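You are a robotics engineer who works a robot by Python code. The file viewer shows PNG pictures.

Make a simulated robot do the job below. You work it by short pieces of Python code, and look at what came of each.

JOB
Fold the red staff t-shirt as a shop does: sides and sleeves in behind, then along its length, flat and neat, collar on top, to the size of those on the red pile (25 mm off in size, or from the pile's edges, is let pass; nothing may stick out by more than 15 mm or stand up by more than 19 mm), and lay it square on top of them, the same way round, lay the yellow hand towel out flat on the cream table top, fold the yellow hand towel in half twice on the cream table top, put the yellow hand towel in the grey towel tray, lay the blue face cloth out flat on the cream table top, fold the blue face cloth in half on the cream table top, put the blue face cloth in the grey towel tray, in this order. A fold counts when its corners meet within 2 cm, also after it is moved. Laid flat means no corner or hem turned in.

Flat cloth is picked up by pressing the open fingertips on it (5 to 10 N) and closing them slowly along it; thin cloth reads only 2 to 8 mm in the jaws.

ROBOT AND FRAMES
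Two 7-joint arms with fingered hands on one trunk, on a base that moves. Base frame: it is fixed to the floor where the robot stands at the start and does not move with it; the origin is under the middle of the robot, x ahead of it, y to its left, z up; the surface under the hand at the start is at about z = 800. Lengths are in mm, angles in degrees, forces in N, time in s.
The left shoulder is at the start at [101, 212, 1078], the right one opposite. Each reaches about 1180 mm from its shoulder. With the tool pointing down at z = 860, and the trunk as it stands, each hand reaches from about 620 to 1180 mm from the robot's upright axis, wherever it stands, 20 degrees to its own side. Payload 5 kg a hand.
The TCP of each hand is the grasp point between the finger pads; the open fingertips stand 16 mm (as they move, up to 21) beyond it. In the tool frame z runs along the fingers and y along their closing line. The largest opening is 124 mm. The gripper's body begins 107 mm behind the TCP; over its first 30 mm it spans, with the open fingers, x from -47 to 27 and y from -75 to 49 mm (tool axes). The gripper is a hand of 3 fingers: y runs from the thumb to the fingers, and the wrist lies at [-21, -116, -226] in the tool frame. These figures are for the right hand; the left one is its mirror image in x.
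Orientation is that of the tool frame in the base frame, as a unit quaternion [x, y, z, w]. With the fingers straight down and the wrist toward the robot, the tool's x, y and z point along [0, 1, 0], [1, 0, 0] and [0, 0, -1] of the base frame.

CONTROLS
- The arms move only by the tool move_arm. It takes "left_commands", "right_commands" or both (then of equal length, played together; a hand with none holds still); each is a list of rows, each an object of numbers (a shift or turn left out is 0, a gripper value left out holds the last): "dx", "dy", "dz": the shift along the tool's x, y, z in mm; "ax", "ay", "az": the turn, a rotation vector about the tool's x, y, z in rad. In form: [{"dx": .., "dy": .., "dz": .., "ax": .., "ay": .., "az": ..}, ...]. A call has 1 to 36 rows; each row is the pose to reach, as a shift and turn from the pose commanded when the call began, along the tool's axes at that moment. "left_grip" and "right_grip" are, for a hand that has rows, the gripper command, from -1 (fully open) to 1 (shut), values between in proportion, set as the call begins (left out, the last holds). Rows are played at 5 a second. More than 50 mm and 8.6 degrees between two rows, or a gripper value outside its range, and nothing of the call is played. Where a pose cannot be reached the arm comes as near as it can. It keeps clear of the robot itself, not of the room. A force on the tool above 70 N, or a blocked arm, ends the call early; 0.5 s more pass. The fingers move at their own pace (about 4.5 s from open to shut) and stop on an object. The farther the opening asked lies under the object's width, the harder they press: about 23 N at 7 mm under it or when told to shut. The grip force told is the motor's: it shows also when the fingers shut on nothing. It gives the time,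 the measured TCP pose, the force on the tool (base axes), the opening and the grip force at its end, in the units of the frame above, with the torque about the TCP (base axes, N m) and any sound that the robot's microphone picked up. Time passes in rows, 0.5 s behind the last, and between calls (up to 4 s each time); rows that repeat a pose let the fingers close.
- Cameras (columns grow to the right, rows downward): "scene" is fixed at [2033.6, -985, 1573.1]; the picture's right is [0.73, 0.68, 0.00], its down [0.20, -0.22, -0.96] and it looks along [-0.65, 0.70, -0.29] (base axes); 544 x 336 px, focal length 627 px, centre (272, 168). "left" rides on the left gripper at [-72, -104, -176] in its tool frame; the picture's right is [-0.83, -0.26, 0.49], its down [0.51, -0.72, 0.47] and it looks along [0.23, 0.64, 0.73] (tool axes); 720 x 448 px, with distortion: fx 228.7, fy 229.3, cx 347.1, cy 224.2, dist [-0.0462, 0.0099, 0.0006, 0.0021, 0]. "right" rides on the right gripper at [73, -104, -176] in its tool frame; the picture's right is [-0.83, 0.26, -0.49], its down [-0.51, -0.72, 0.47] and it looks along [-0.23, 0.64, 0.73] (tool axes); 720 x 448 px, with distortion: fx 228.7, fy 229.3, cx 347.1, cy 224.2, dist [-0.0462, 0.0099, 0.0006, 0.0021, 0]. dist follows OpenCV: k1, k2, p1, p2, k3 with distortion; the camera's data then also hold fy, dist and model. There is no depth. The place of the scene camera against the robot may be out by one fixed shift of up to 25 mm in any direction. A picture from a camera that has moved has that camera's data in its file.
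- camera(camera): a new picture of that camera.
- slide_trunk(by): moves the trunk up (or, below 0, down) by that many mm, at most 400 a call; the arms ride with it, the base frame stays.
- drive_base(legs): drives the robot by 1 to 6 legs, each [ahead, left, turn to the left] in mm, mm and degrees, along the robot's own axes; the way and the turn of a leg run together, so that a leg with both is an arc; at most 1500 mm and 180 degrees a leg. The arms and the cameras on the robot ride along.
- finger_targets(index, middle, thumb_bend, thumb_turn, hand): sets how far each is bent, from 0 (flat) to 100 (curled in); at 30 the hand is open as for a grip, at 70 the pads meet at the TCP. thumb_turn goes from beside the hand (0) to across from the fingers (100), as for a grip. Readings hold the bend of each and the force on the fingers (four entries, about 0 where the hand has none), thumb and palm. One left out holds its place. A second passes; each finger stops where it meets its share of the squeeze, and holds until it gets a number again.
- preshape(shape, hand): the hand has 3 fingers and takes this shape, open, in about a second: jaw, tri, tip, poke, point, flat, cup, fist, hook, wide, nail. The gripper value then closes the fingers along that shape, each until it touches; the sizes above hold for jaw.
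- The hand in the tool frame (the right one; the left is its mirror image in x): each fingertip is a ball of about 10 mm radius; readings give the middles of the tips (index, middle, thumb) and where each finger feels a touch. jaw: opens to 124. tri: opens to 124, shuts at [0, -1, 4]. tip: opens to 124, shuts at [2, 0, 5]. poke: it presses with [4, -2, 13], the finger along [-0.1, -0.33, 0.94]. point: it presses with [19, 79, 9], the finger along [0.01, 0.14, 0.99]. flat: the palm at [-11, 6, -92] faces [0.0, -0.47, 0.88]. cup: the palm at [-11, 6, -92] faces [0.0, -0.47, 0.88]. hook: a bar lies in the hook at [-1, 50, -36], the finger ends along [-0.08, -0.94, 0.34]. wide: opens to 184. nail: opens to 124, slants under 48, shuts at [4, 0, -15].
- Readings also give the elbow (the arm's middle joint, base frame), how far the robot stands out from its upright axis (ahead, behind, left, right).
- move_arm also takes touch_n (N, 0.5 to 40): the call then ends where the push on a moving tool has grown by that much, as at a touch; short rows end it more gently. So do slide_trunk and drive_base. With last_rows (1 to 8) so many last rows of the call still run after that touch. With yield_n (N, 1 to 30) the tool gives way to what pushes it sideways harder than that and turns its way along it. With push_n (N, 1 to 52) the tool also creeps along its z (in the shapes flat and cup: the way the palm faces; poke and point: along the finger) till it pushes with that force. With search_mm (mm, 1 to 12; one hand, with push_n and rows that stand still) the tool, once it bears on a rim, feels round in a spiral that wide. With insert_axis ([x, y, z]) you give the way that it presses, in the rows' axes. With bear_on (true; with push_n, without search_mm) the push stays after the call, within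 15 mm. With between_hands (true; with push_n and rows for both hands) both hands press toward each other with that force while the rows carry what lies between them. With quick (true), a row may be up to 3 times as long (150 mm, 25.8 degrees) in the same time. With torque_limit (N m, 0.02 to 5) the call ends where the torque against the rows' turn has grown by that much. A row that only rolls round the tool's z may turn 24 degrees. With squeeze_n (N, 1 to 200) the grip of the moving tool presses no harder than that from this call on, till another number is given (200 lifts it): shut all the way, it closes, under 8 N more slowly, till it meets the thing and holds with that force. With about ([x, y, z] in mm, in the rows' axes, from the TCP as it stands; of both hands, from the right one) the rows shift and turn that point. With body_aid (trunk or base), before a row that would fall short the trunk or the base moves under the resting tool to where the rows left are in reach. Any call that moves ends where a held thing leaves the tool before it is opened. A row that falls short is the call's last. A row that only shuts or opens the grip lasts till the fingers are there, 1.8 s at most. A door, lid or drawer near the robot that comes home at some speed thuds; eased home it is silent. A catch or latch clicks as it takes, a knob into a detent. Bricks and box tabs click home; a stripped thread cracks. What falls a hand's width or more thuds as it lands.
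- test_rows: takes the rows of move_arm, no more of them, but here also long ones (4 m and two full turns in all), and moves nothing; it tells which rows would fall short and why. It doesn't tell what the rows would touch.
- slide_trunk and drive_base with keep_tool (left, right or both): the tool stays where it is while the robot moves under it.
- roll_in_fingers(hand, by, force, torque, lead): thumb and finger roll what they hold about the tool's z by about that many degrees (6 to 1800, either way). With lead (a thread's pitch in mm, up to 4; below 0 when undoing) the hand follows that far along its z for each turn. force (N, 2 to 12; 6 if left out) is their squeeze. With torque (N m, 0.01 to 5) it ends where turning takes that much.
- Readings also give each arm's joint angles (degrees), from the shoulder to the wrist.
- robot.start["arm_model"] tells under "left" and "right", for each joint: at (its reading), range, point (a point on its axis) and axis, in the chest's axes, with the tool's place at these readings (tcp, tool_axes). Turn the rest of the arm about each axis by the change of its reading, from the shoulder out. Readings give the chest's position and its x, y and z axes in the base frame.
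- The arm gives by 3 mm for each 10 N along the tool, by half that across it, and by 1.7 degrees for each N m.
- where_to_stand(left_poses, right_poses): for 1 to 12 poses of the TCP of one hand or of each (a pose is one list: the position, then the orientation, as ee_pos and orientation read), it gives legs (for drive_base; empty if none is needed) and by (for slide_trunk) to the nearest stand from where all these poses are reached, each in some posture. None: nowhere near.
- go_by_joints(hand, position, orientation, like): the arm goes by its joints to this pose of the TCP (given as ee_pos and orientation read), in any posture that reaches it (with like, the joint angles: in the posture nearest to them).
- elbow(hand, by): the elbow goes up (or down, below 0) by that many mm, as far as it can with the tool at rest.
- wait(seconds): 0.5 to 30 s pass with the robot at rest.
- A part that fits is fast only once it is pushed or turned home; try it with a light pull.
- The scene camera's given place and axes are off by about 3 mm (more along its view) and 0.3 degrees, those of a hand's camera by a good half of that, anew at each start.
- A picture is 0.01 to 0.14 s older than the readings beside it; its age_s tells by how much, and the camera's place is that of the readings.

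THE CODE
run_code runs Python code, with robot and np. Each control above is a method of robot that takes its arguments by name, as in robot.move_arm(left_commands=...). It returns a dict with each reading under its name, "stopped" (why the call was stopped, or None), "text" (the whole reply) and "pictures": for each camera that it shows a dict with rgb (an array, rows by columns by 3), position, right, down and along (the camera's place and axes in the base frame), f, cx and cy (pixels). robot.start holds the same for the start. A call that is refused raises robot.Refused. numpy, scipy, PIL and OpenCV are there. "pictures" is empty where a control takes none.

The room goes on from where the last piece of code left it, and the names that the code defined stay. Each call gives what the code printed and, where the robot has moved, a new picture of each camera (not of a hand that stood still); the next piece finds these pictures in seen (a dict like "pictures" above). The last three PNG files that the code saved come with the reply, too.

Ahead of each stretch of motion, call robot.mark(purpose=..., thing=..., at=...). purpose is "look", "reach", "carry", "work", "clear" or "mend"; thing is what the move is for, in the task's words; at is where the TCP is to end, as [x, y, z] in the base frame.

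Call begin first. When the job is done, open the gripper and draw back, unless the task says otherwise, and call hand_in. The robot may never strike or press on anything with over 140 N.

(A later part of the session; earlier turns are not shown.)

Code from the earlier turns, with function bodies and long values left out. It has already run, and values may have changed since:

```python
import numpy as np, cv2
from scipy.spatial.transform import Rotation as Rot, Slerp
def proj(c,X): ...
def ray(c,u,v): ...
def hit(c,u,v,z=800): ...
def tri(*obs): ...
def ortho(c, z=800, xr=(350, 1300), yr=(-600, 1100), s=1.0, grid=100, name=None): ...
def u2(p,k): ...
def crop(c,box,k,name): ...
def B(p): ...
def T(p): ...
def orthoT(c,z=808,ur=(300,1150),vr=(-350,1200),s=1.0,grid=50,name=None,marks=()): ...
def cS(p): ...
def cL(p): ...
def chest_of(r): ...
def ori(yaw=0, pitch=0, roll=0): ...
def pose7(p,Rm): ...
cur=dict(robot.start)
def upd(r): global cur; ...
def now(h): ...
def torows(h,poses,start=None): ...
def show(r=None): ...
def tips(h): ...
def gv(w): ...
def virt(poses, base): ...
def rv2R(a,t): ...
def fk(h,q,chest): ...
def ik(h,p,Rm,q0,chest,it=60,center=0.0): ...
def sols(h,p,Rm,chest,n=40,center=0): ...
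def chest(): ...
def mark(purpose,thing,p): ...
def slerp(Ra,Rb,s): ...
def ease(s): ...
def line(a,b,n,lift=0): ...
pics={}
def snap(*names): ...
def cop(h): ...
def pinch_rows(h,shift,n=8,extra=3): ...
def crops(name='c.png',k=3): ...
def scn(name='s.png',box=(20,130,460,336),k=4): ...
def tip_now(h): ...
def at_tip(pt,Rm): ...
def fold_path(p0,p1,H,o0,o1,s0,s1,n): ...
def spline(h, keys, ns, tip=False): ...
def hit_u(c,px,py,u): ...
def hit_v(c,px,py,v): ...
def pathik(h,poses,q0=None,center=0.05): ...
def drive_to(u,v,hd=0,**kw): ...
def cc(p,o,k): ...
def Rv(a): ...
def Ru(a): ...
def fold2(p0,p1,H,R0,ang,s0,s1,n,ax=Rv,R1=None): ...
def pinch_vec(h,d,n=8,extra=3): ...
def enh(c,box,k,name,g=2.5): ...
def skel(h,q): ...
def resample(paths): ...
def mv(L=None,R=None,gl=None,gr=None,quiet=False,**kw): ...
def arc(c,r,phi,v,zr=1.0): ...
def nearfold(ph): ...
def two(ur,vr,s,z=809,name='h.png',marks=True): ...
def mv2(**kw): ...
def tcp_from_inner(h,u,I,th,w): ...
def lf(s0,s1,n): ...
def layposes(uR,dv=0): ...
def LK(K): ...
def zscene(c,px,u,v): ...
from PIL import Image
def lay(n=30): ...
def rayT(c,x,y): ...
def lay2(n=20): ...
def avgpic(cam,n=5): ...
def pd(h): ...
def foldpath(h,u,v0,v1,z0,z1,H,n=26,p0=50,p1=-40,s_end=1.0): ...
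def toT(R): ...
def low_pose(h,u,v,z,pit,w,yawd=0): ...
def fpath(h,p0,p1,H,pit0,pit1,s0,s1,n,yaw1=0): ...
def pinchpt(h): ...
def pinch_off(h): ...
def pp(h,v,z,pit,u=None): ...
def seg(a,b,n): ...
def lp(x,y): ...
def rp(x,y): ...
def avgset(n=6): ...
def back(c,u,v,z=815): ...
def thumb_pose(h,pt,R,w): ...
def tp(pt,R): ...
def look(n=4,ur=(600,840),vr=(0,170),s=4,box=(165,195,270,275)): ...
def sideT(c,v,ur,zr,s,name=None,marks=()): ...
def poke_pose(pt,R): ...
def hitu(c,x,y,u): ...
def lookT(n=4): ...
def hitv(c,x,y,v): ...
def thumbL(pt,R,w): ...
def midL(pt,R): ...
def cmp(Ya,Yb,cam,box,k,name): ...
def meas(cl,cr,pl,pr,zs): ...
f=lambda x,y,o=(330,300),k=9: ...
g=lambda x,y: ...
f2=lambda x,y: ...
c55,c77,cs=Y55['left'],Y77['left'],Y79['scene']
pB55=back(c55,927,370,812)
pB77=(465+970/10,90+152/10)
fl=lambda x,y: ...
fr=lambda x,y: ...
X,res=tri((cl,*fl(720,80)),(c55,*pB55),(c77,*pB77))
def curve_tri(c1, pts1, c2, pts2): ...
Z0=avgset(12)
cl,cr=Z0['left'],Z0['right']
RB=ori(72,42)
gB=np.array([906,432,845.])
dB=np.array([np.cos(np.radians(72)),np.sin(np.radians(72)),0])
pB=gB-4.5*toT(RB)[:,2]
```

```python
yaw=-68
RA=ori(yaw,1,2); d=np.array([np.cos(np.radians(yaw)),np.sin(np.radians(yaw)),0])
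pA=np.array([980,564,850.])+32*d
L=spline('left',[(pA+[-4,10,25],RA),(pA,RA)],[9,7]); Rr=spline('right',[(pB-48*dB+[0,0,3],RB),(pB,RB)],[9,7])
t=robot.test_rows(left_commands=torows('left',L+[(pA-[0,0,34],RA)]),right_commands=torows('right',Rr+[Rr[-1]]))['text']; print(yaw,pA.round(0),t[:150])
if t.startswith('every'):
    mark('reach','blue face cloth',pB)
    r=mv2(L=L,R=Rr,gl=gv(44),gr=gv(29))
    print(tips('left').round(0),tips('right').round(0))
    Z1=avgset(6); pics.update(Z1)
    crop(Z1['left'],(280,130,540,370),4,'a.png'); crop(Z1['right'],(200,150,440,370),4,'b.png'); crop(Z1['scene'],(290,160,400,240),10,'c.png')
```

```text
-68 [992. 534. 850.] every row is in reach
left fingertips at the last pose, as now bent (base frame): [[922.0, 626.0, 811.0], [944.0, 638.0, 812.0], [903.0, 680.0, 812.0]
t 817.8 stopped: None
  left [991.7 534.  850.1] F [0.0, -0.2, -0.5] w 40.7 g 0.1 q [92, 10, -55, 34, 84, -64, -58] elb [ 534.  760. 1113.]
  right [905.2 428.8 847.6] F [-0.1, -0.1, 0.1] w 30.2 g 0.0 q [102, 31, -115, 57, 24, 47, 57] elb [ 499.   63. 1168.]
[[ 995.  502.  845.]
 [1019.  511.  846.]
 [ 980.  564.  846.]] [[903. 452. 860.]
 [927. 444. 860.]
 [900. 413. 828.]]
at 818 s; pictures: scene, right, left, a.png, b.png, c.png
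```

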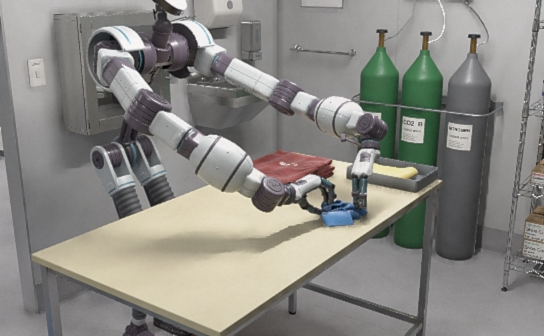

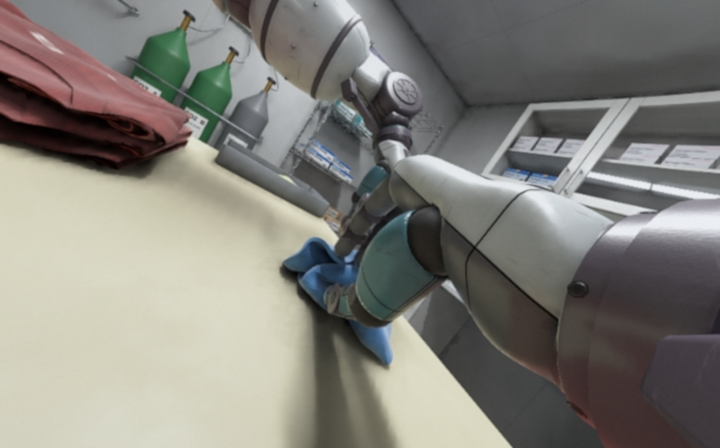

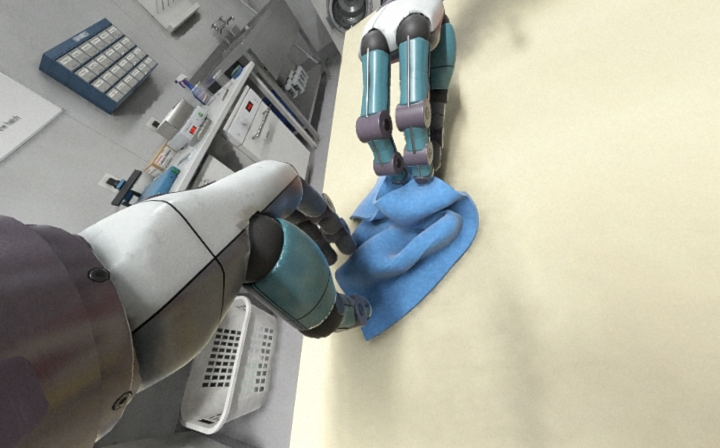

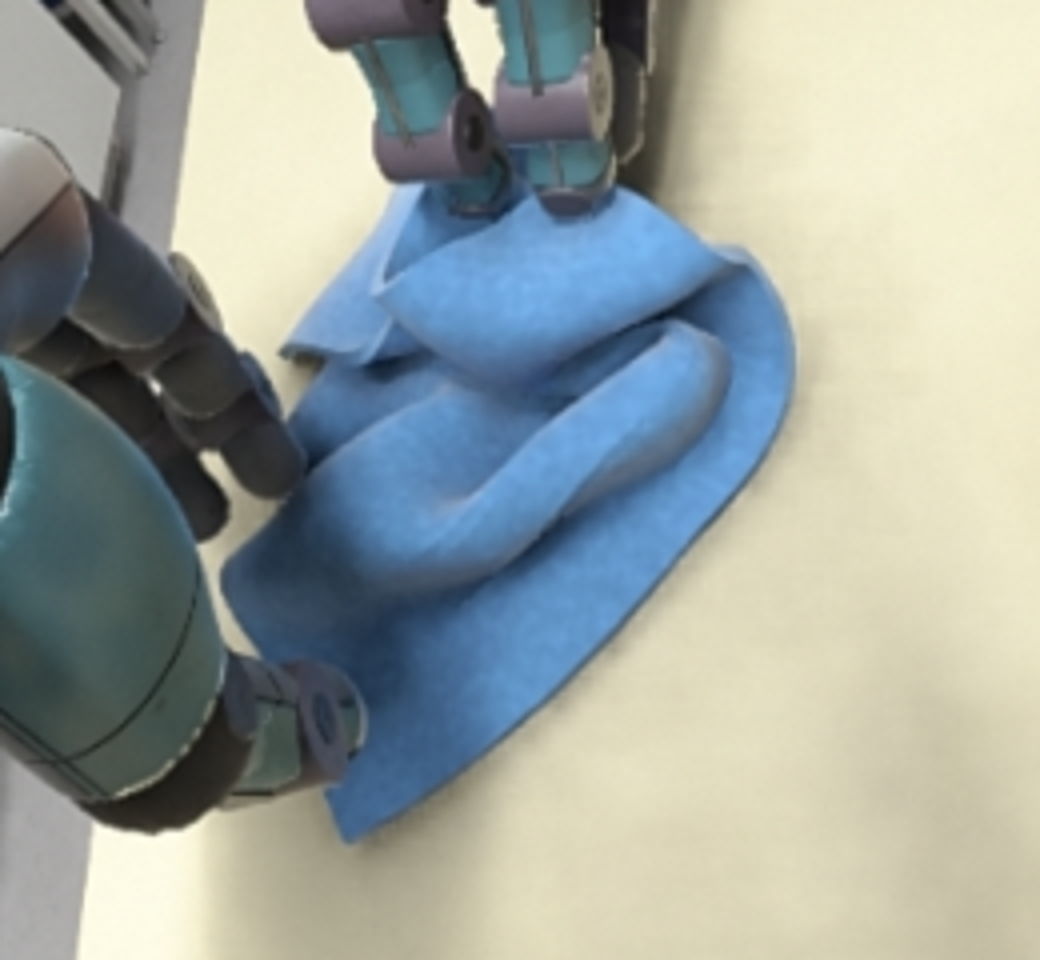

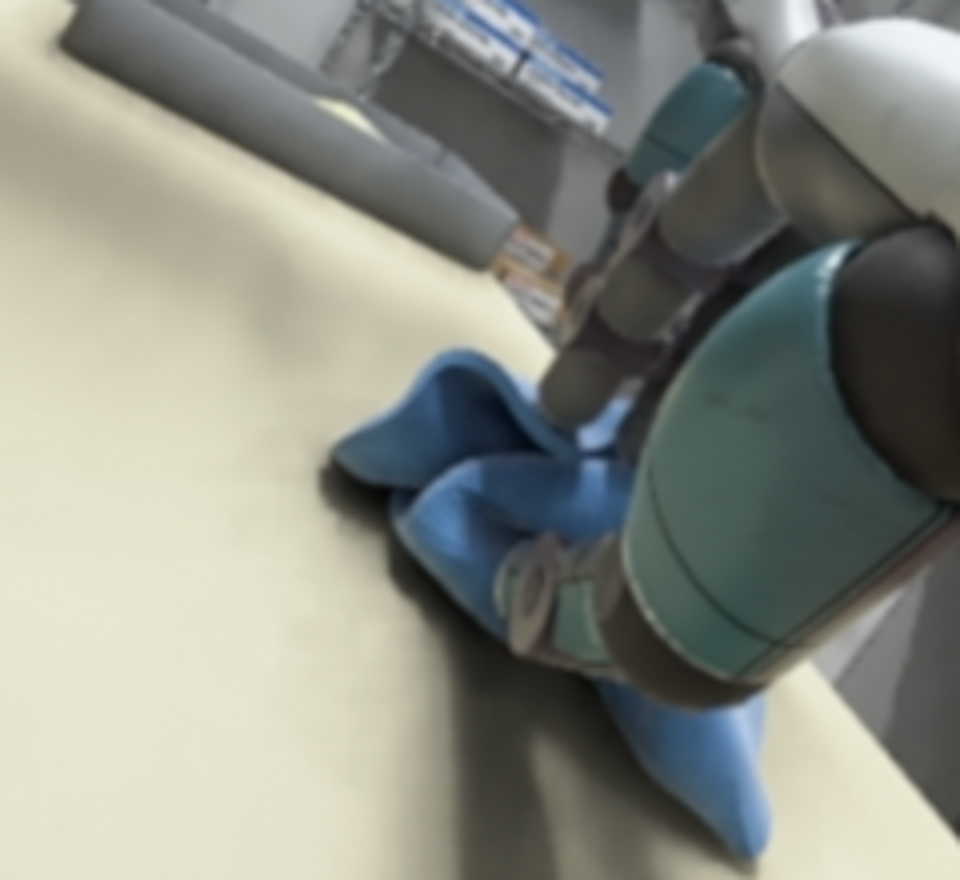

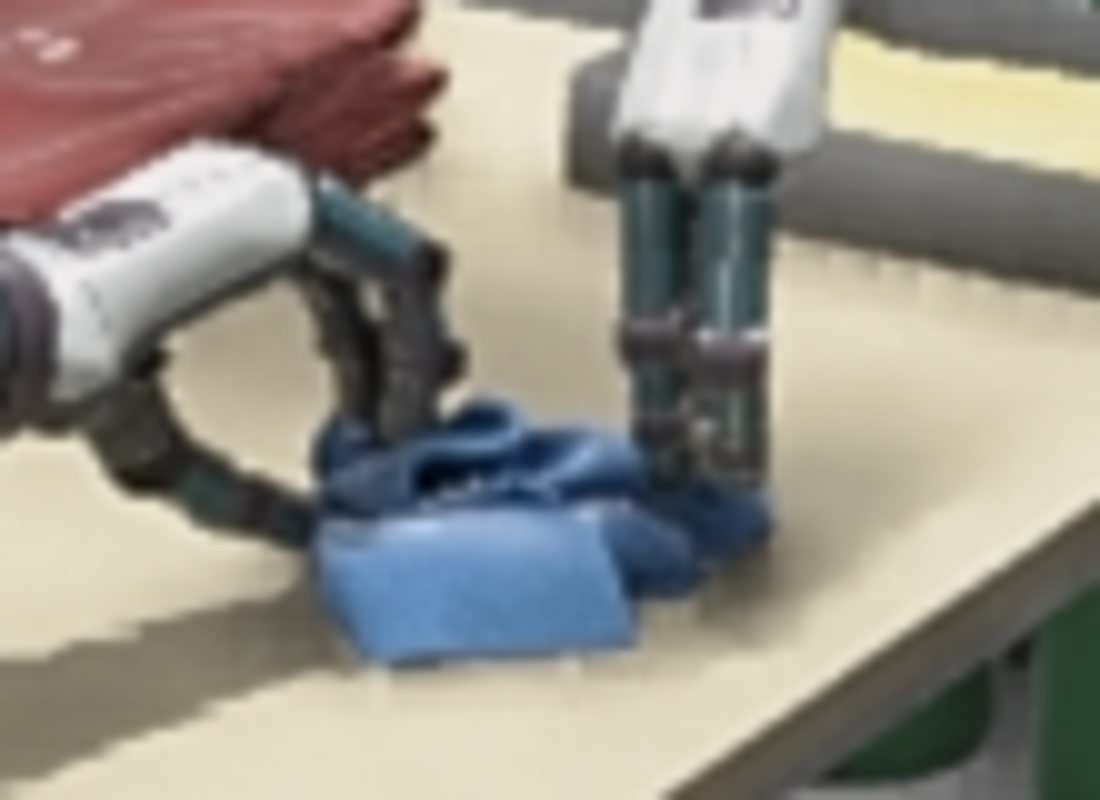

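```python
pR,RR=now('right')
tgt=pR-40*dB+[0,0,-1]
mark('mend','blue face cloth',tgt)
r=mv2(R=seg((pR,RR),tgt,7)+[(tgt,RR)])
print(tips('right').round(0))
Z2=avgset(6); pics.update(Z2)
crop(Z2['left'],(300,110,540,350),4,'a.png'); crop(Z2['right'],(220,170,440,370),4,'b.png'); crop(Z2['scene'],(290,170,400,240),10,'c.png')
```

```text
t 819.5 stopped: None
  left [991.8 534.2 850. ] F [-0.1, -0.4, -0.6] w 40.7 g 0.0 q [92, 10, -55, 34, 83, -64, -58] elb [ 534.  761. 1113.]
  right [892.7 390.5 847. ] F [-0.3, -0.1, 0.1] w 30.2 g 0.0 q [102, 35, -115, 59, 23, 49, 56] elb [ 484.   36. 1171.]
[[891. 414. 860.]
 [915. 406. 860.]
 [887. 375. 828.]]
at 820 s; pictures: scene, right, a.png, b.png, c.png
```

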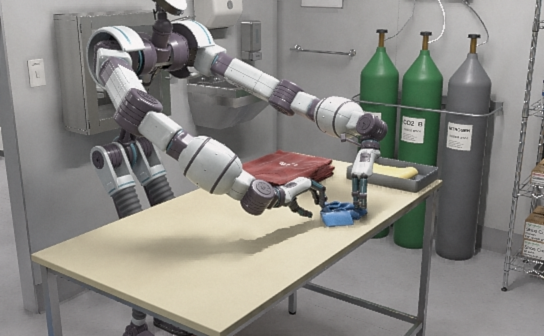

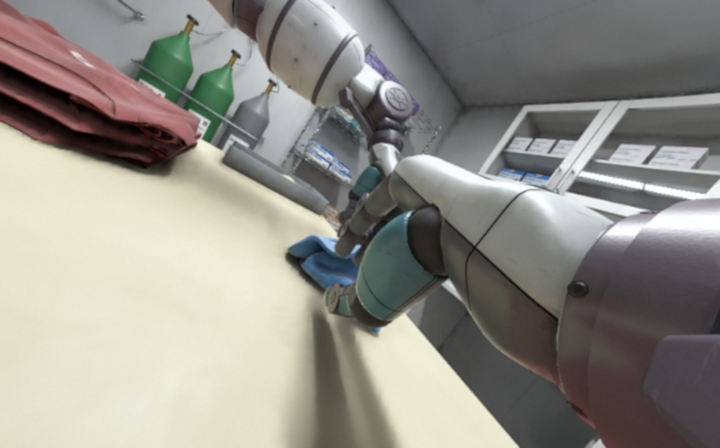

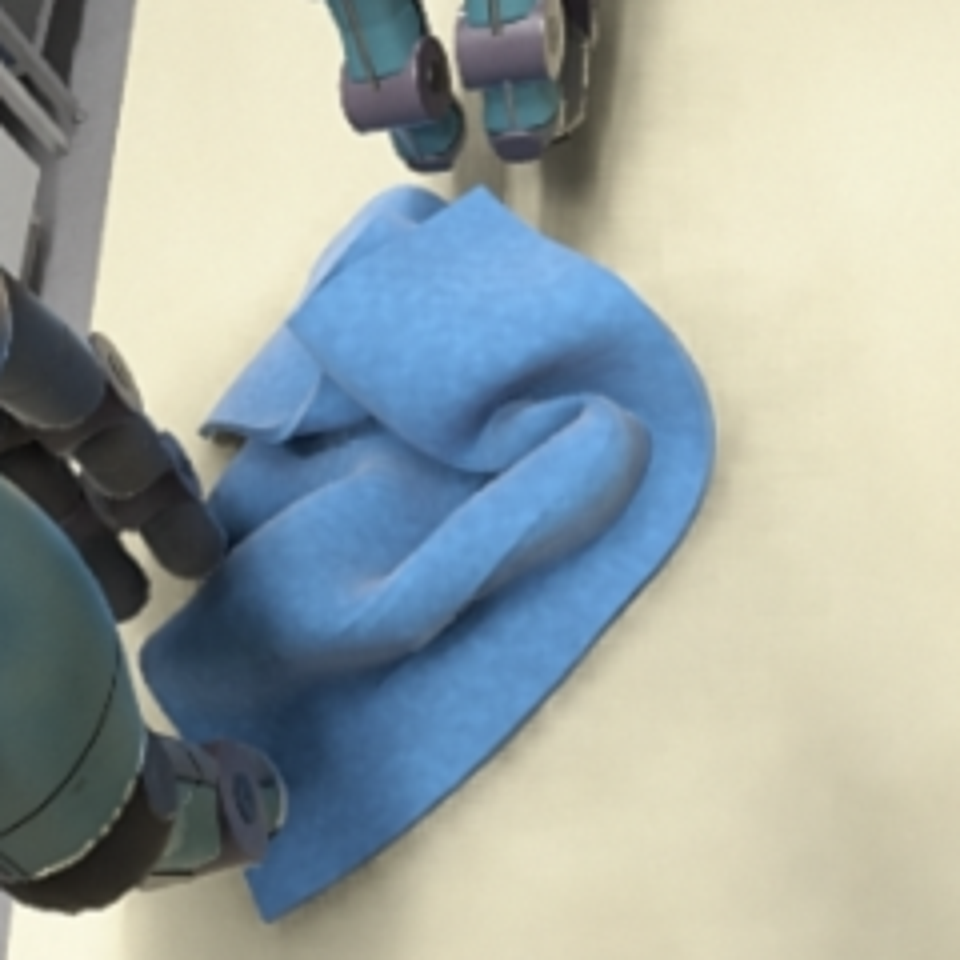

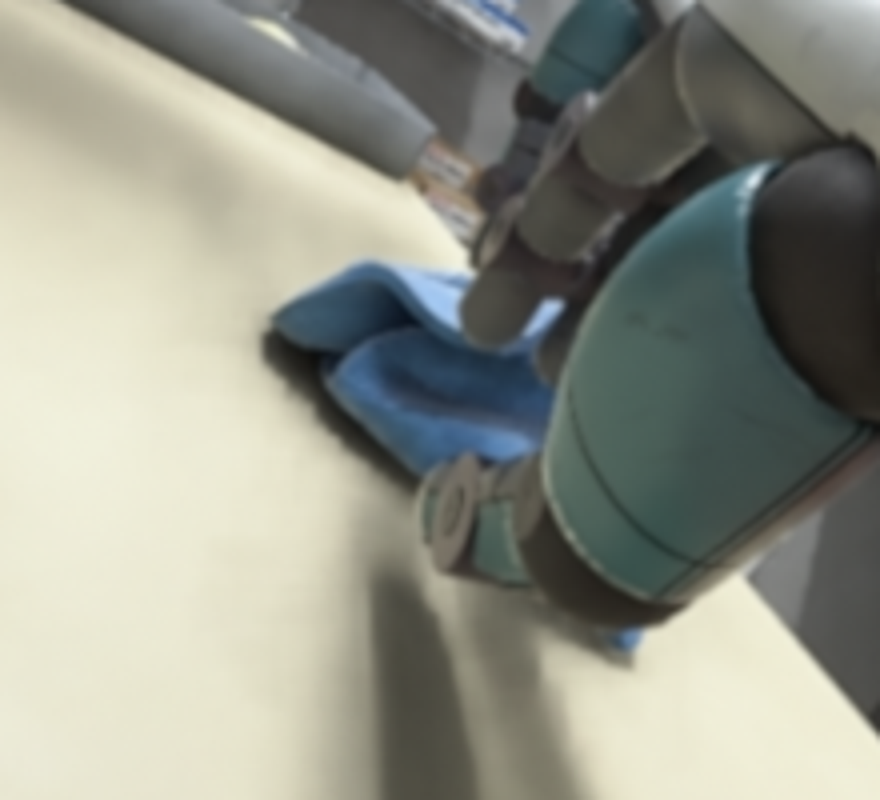

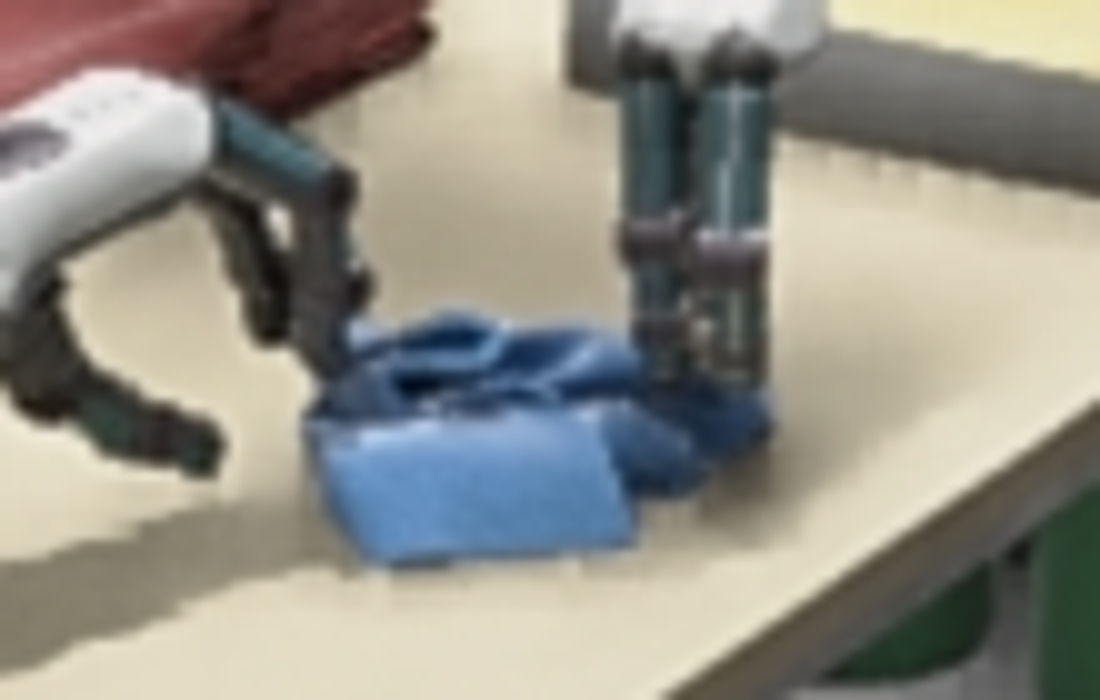

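```python
cl,cr=Z2['left'],Z2['right']
fl=lambda x,y:f(x,y,(300,110),4); fr=lambda x,y:f(x,y,(220,170),4)
for q in ((505,352),(530,350)):
    X,res=tri((cl,*fl(482,186)),(cr,*fr(*q))); print('B',T(X).round(0),res)
print([T(hit(cl,*fl(482,186),z)).round(0) for z in (845,850,855,860)])
for t_ in tips('right'): print((np.array(back(cl,*t_))-[300,110]+.5)*4,(np.array(back(cr,*t_))-[220,170]+.5)*4)
curve_tri(cl,[fl(*p) for p in ((540,232),(600,262),(660,320),(705,385))],cr,[fr(*p) for p in ((505,352),(470,350),(435,325),(400,285),(370,262),(330,285),(275,320))])
print('flap end',[T(hit(cl,*fl(288,322),z)).round(0) for z in (855,865,870)])
crop(cr,(300,225,370,285),14,'a.png')
```

```text
B [909. 425. 850.] [np.float64(3.1), np.float64(3.1)]
B [912. 424. 852.] [np.float64(0.3), np.float64(0.3)]
[array([913., 416., 845.]), array([912., 422., 850.]), array([911., 427., 855.]), array([910., 432., 860.])]
[554.17439556 105.21776842] [498.46334461 316.89774387]
[454.75082053 120.87445706] [580.49399935 365.80861524]
[572.99834167  93.83541534] [474.87749479 514.68525486]
[902. 436. 842.] 0.1; [890. 452. 843.] 0.0; [881. 472. 843.] 0.0; [875. 480. 826.] 0.1; 
flap end [array([964., 451., 855.]), array([959., 460., 865.]), array([957., 464., 870.])]
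at 820 s; pictures: a.png
```

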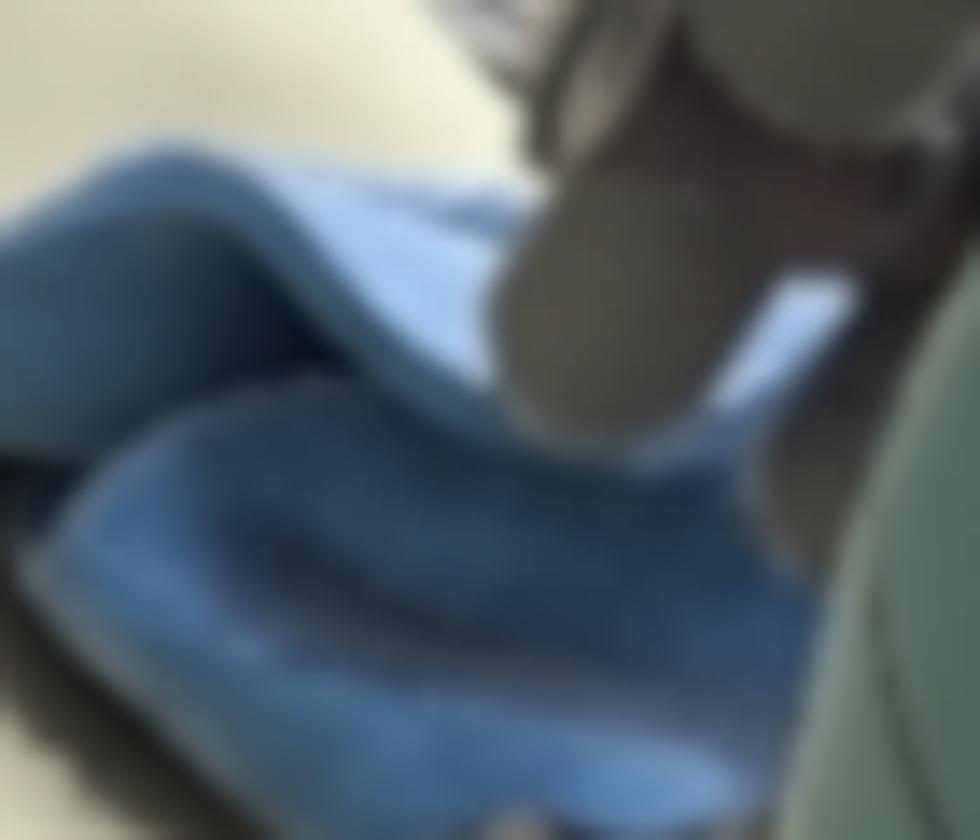

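```python
RB=ori(76,42)
for s in (1,-1):
    Rt=RB@Rot.from_euler('y',10*s,degrees=True).as_matrix()
    if toT(Rt)[2,0]<0: RB2=Rt
def thumbR(pt,R,w): return (np.array(pt,float)-toT(R)@np.array([0,-(w/2+10.8),4.3]),R)
a=thumbR((888,376,834),RB2,46); b=thumbR((905,420,832),RB2,46)
print((b[0]+toT(RB2)@np.array([8,33,5])).round(0),(b[0]+toT(RB2)@np.array([-16,33,5])).round(0))
pL,RL=now('left')
Rr=spline('right',[a,b],[4,7])
L=spline('left',[(pL,RL),(np.array([990,534,828.]),RL)],[3,8])
t=robot.test_rows(left_commands=torows('left',L),right_commands=torows('right',Rr))['text']; print(t[:100])
if t.startswith('every'):
    mark('reach','blue face cloth',b[0])
    r=mv2(L=L,R=Rr,gr=gv(46))
    print(tips('left').round(0),tips('right').round(0))
    Z3=avgset(6); pics.update(Z3)
    crop(Z3['left'],(300,110,540,350),4,'a.png'); crop(Z3['right'],(220,170,440,370),4,'b.png'); crop(Z3['scene'],(290,170,400,240),10,'c.png')
```

```text
[910. 471. 875.] [932. 463. 878.]
every row is in reach
left fingertips at the last pose, as now bent (base frame): [[922.0, 622.0, 82
t 822.2 stopped: None
  left [990.3 534.3 828.4] F [0.1, -0.1, 0.2] w 41.6 g 0.0 q [91, 9, -55, 32, 83, -62, -61] elb [ 531.  752. 1107.]
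  right [909.9 442.  857.8] F [-0.4, -0.1, 0.0] w 46.7 g 0.0 q [101, 33, -111, 63, 24, 39, 47] elb [ 489.   47. 1167.]
[[ 994.  502.  823.]
 [1018.  511.  824.]
 [ 978.  565.  824.]] [[909. 473. 875.]
 [932. 463. 878.]
 [905. 420. 832.]]
at 822 s; pictures: scene, right, left, a.png, b.png, c.png
```

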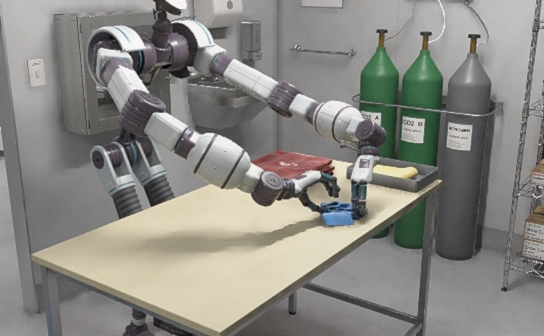

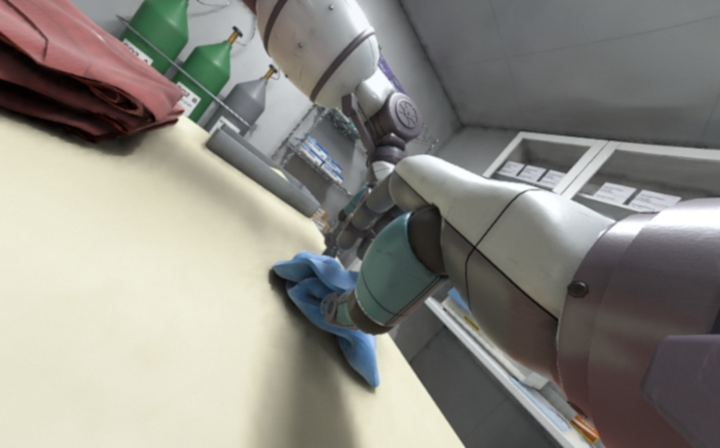

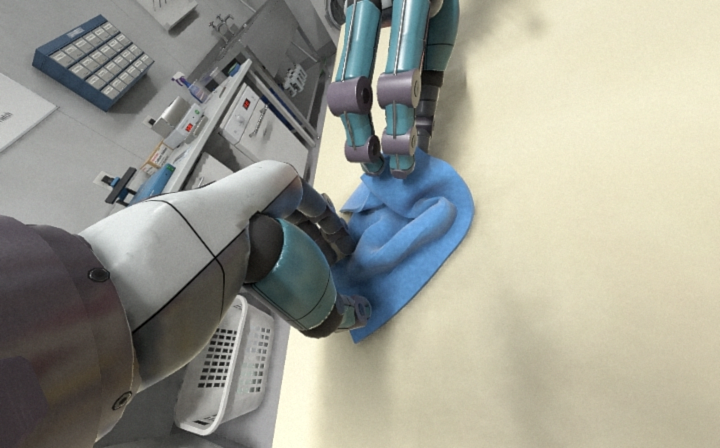

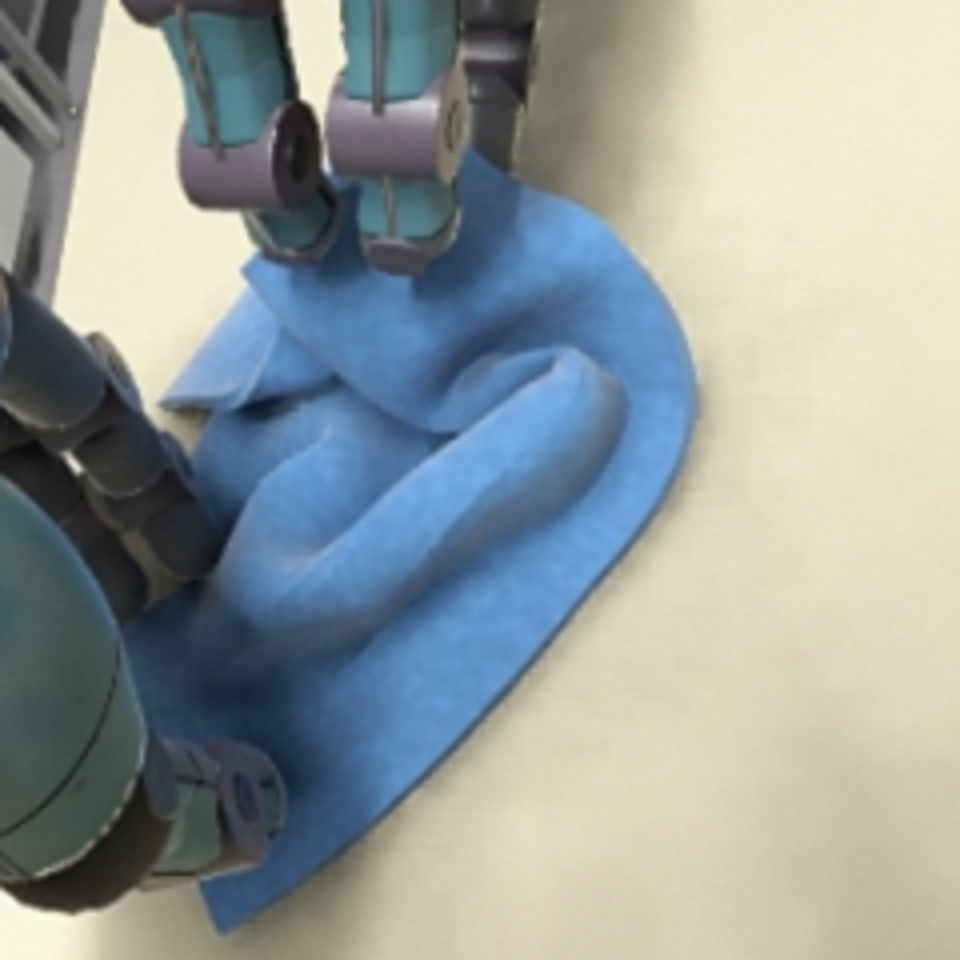

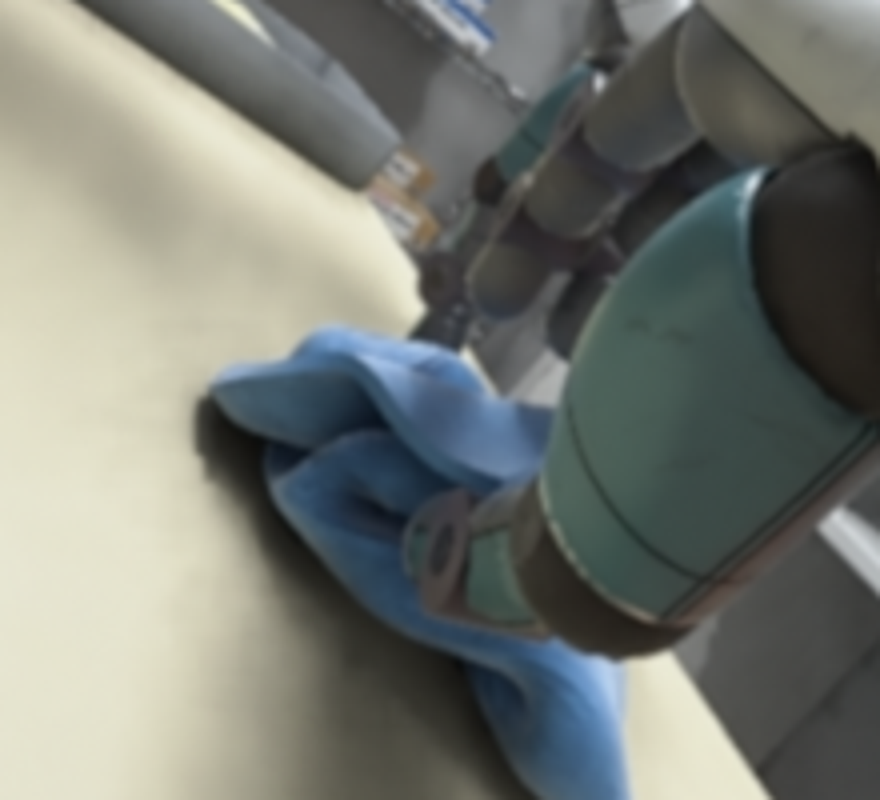

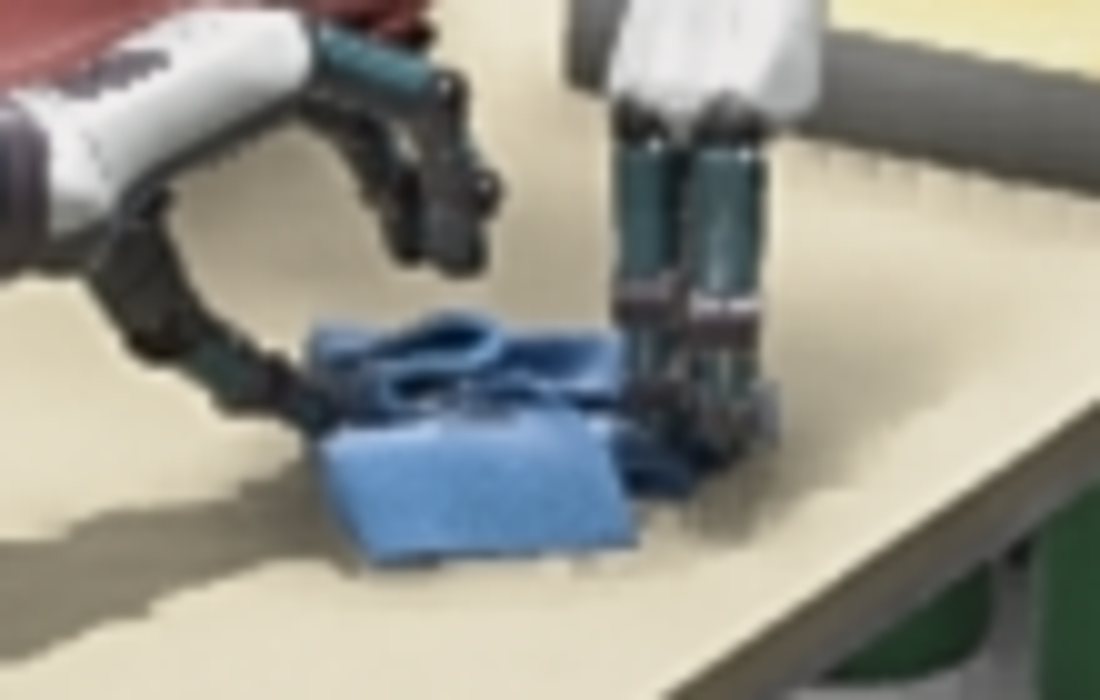

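```python
mark('reach','blue face cloth',now('right')[0])
pR,RR=now('right')
r=mv2(R=pinch_vec('right',-7*toT(RR)[:,1],8,4),gr=1)
print('R',pd('right'),cur['right_grip_force'])
mark('reach','blue face cloth',now('left')[0]-[0,0,8])
r=mv2(L=[now('left')]*6,push_n=7)
print(tips('left').round(0))
r=mv2(L=[now('left')]*12,gl=1,push_n=7)
print('L',pd('left'),cur['left_grip_force'],tips('left').round(0))
Z4=avgset(6); pics.update(Z4)
crop(Z4['left'],(300,110,540,350),4,'a.png'); crop(Z4['right'],(220,170,440,370),4,'b.png'); crop(Z4['scene'],(290,170,400,240),10,'c.png')
```

```text
t 826.9 stopped: None
  left [990.3 534.4 828.1] F [0.2, -0.1, -0.4] w 42.8 g 0.1 q [91, 9, -55, 32, 83, -62, -61] elb [ 531.  752. 1107.]
  right [908.6 437.6 853.2] F [-0.1, -0.1, 0.0] w 0.0 g 14.3 q [100, 34, -110, 63, 24, 40, 47] elb [ 488.   46. 1164.]
R [20.9 24.3] 14.3
t 828.6 stopped: None
  left [989.9 533.5 820.8] F [0.2, 0.2, 5.8] w 45.2 g 0.1 q [91, 8, -54, 31, 84, -62, -62] elb [ 531.  747. 1105.]
  right [907.5 437.1 853.1] F [0.0, 0.1, -0.1] w 0.0 g 14.5 q [100, 34, -110, 63, 24, 40, 47] elb [ 486.   45. 1164.]
[[ 994.  502.  816.]
 [1017.  511.  817.]
 [ 978.  564.  817.]]
t 833.0 stopped: None
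  left [990.2 532.2 821.5] F [0.4, -1.8, 6.9] w 0.0 g 13.6 q [91, 8, -54, 30, 84, -62, -62] elb [ 532.  745. 1106.]
  right [907.3 436.9 853.5] F [-0.1, -0.1, 0.0] w 0.0 g 14.0 q [100, 34, -110, 63, 24, 40, 47] elb [ 487.   45. 1164.]
L [24.8 27.4] 13.6 [[ 985.  524.  816.]
 [1006.  532.  817.]
 [ 984.  549.  817.]]
at 833 s; pictures: scene, right, left, a.png, b.png, c.png
```

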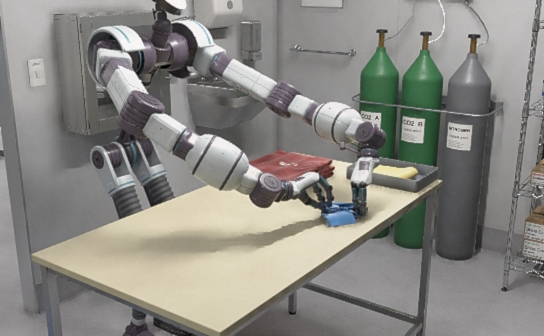

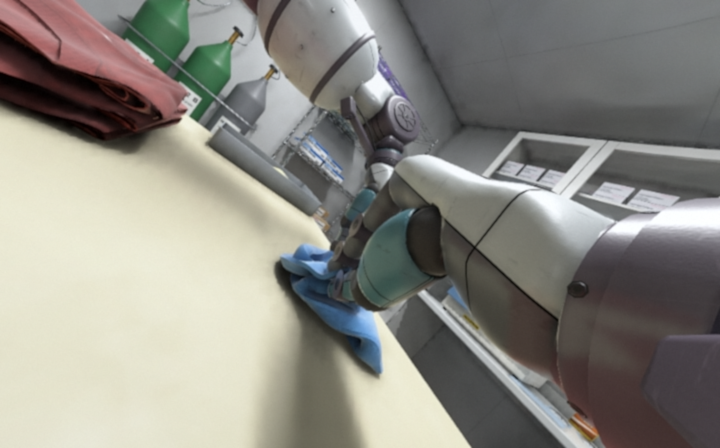

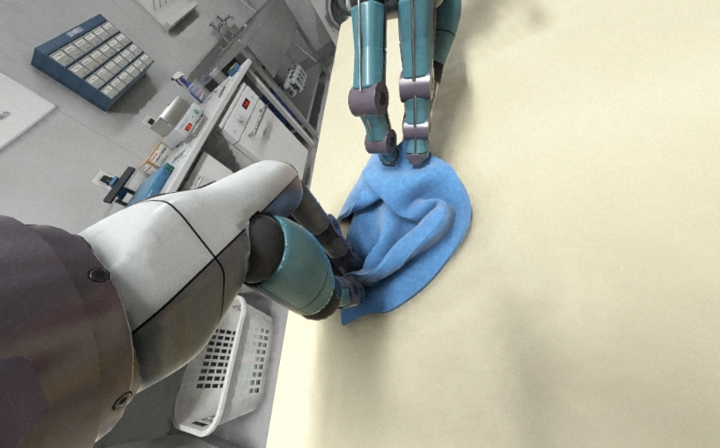

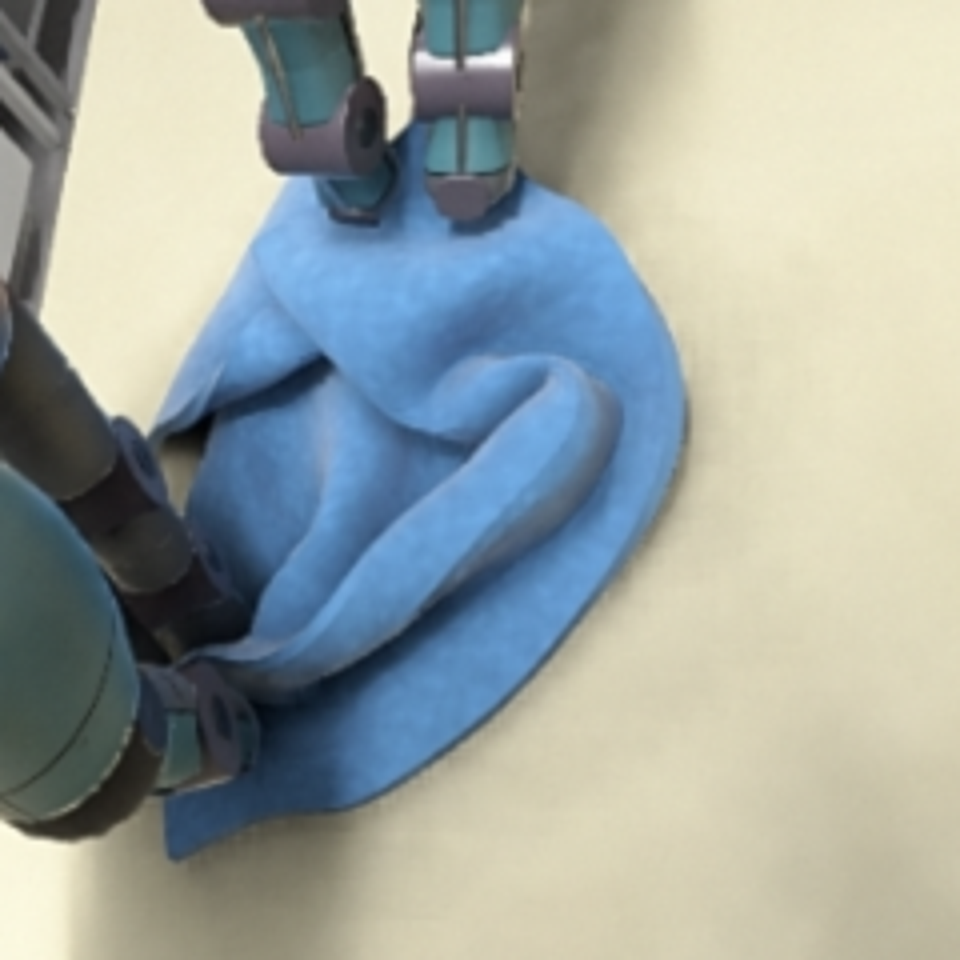

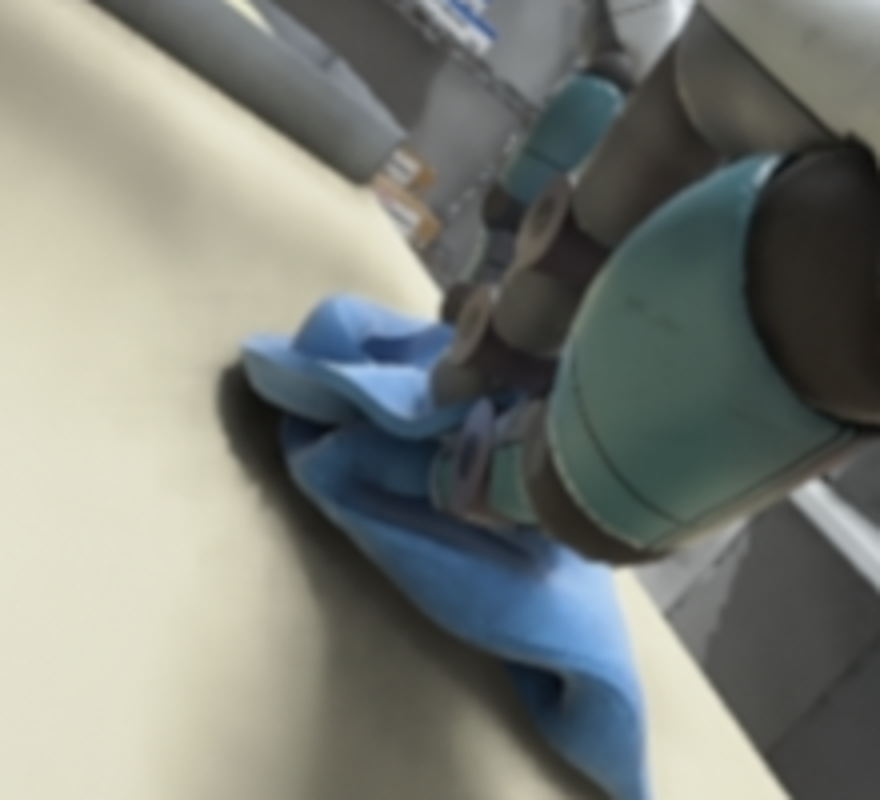

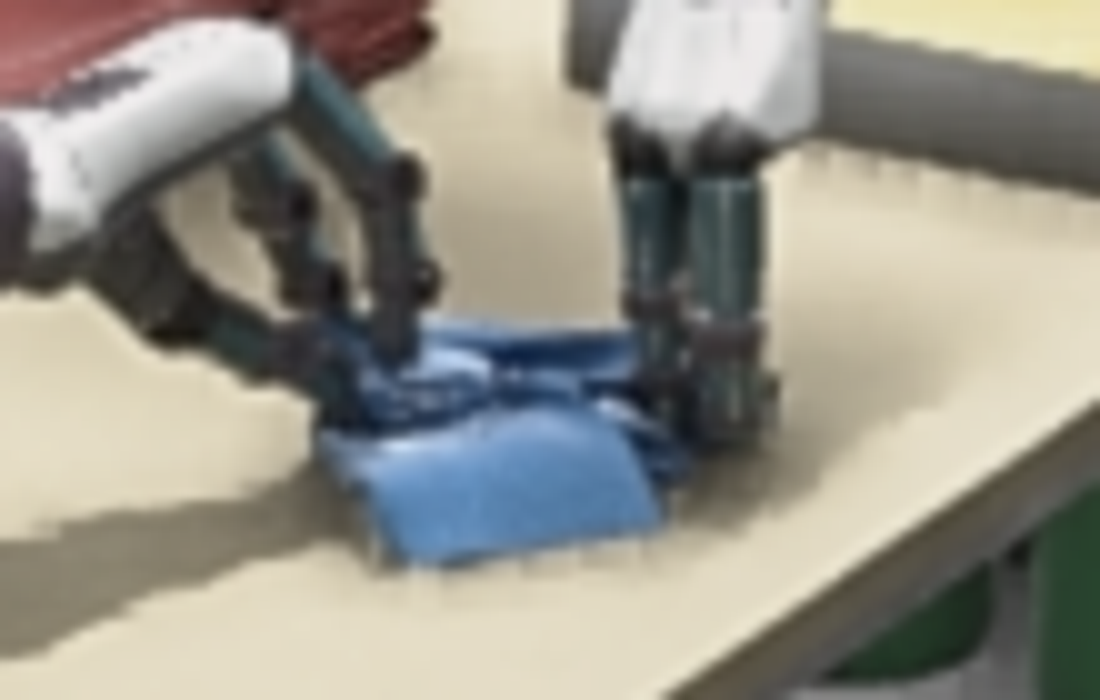

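```python
pL,RL=now('left'); pR,RR=now('right')
eL=(np.array([965,500,1100.]),ori(-15,12)); eR=(np.array([960,302,1100.]),ori(40,22))
L=spline('left',[(pL+[-2,0,22],RL),(np.array([975,522,950.]),ori(-42,6)),eL],[4,9,10])+[eL]*2
Rr=spline('right',[(pR+[0,-8,14],RR),(np.array([930,352,955.]),ori(58,32)),eR],[4,9,10])+[eR]*2
print([round(float(np.linalg.norm(a[0]-b[0]))) for a,b in zip(L,Rr)])
t=robot.test_rows(left_commands=torows('left',L),right_commands=torows('right',Rr))['text']; print(t[:200])
if t.startswith('every'):
    mark('carry','blue face cloth',eL[0])
    r=mv2(L=L,R=Rr)
    print(pd('left'),pd('right'),cur['left_mean force'],cur['right_mean force'])
    Z5=avgset(4); Z5=avgset(5); pics.update(Z5)
    Image.fromarray(Z5['left']['rgb']).resize((1440,896),Image.BICUBIC).save('a.png'); Image.fromarray(Z5['right']['rgb']).resize((1440,896),Image.BICUBIC).save('b.png'); crop(Z5['scene'],(250,100,400,240),7,'c.png')
```

```text
[130, 131, 132, 133, 135, 139, 143, 148, 154, 160, 166, 172, 176, 179, 183, 186, 189, 191, 193, 195, 197, 198, 198, 198, 198]
every row is in reach
left fingertips at the last pose, as now bent (base frame): [[900.0, 609.0, 1090.0], [902.0, 632.0, 1091.0], [878.0, 621.0, 1086.0]]
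right fingertips at the last pose, as now ben
t 838.5 stopped: None
  left [ 964.1  500.4 1094. ] F [0.7, -1.1, -1.2] w 0.0 g 14.2 q [94, 22, -56, 82, 39, -70, 34] elb [ 520.  858. 1141.]
  right [ 960.8  301.6 1099.3] F [-0.2, 0.6, 0.0] w 0.0 g 14.5 q [144, 35, -145, 80, 16, 14, 100] elb [ 450.   25. 1452.]
[24.7 23.9] [20.5 21.8] [0.55, -1.19, -1.15] [-0.18, 0.8, 0.17]
at 840 s; pictures: scene, right, left, a.png, b.png, c.png
```

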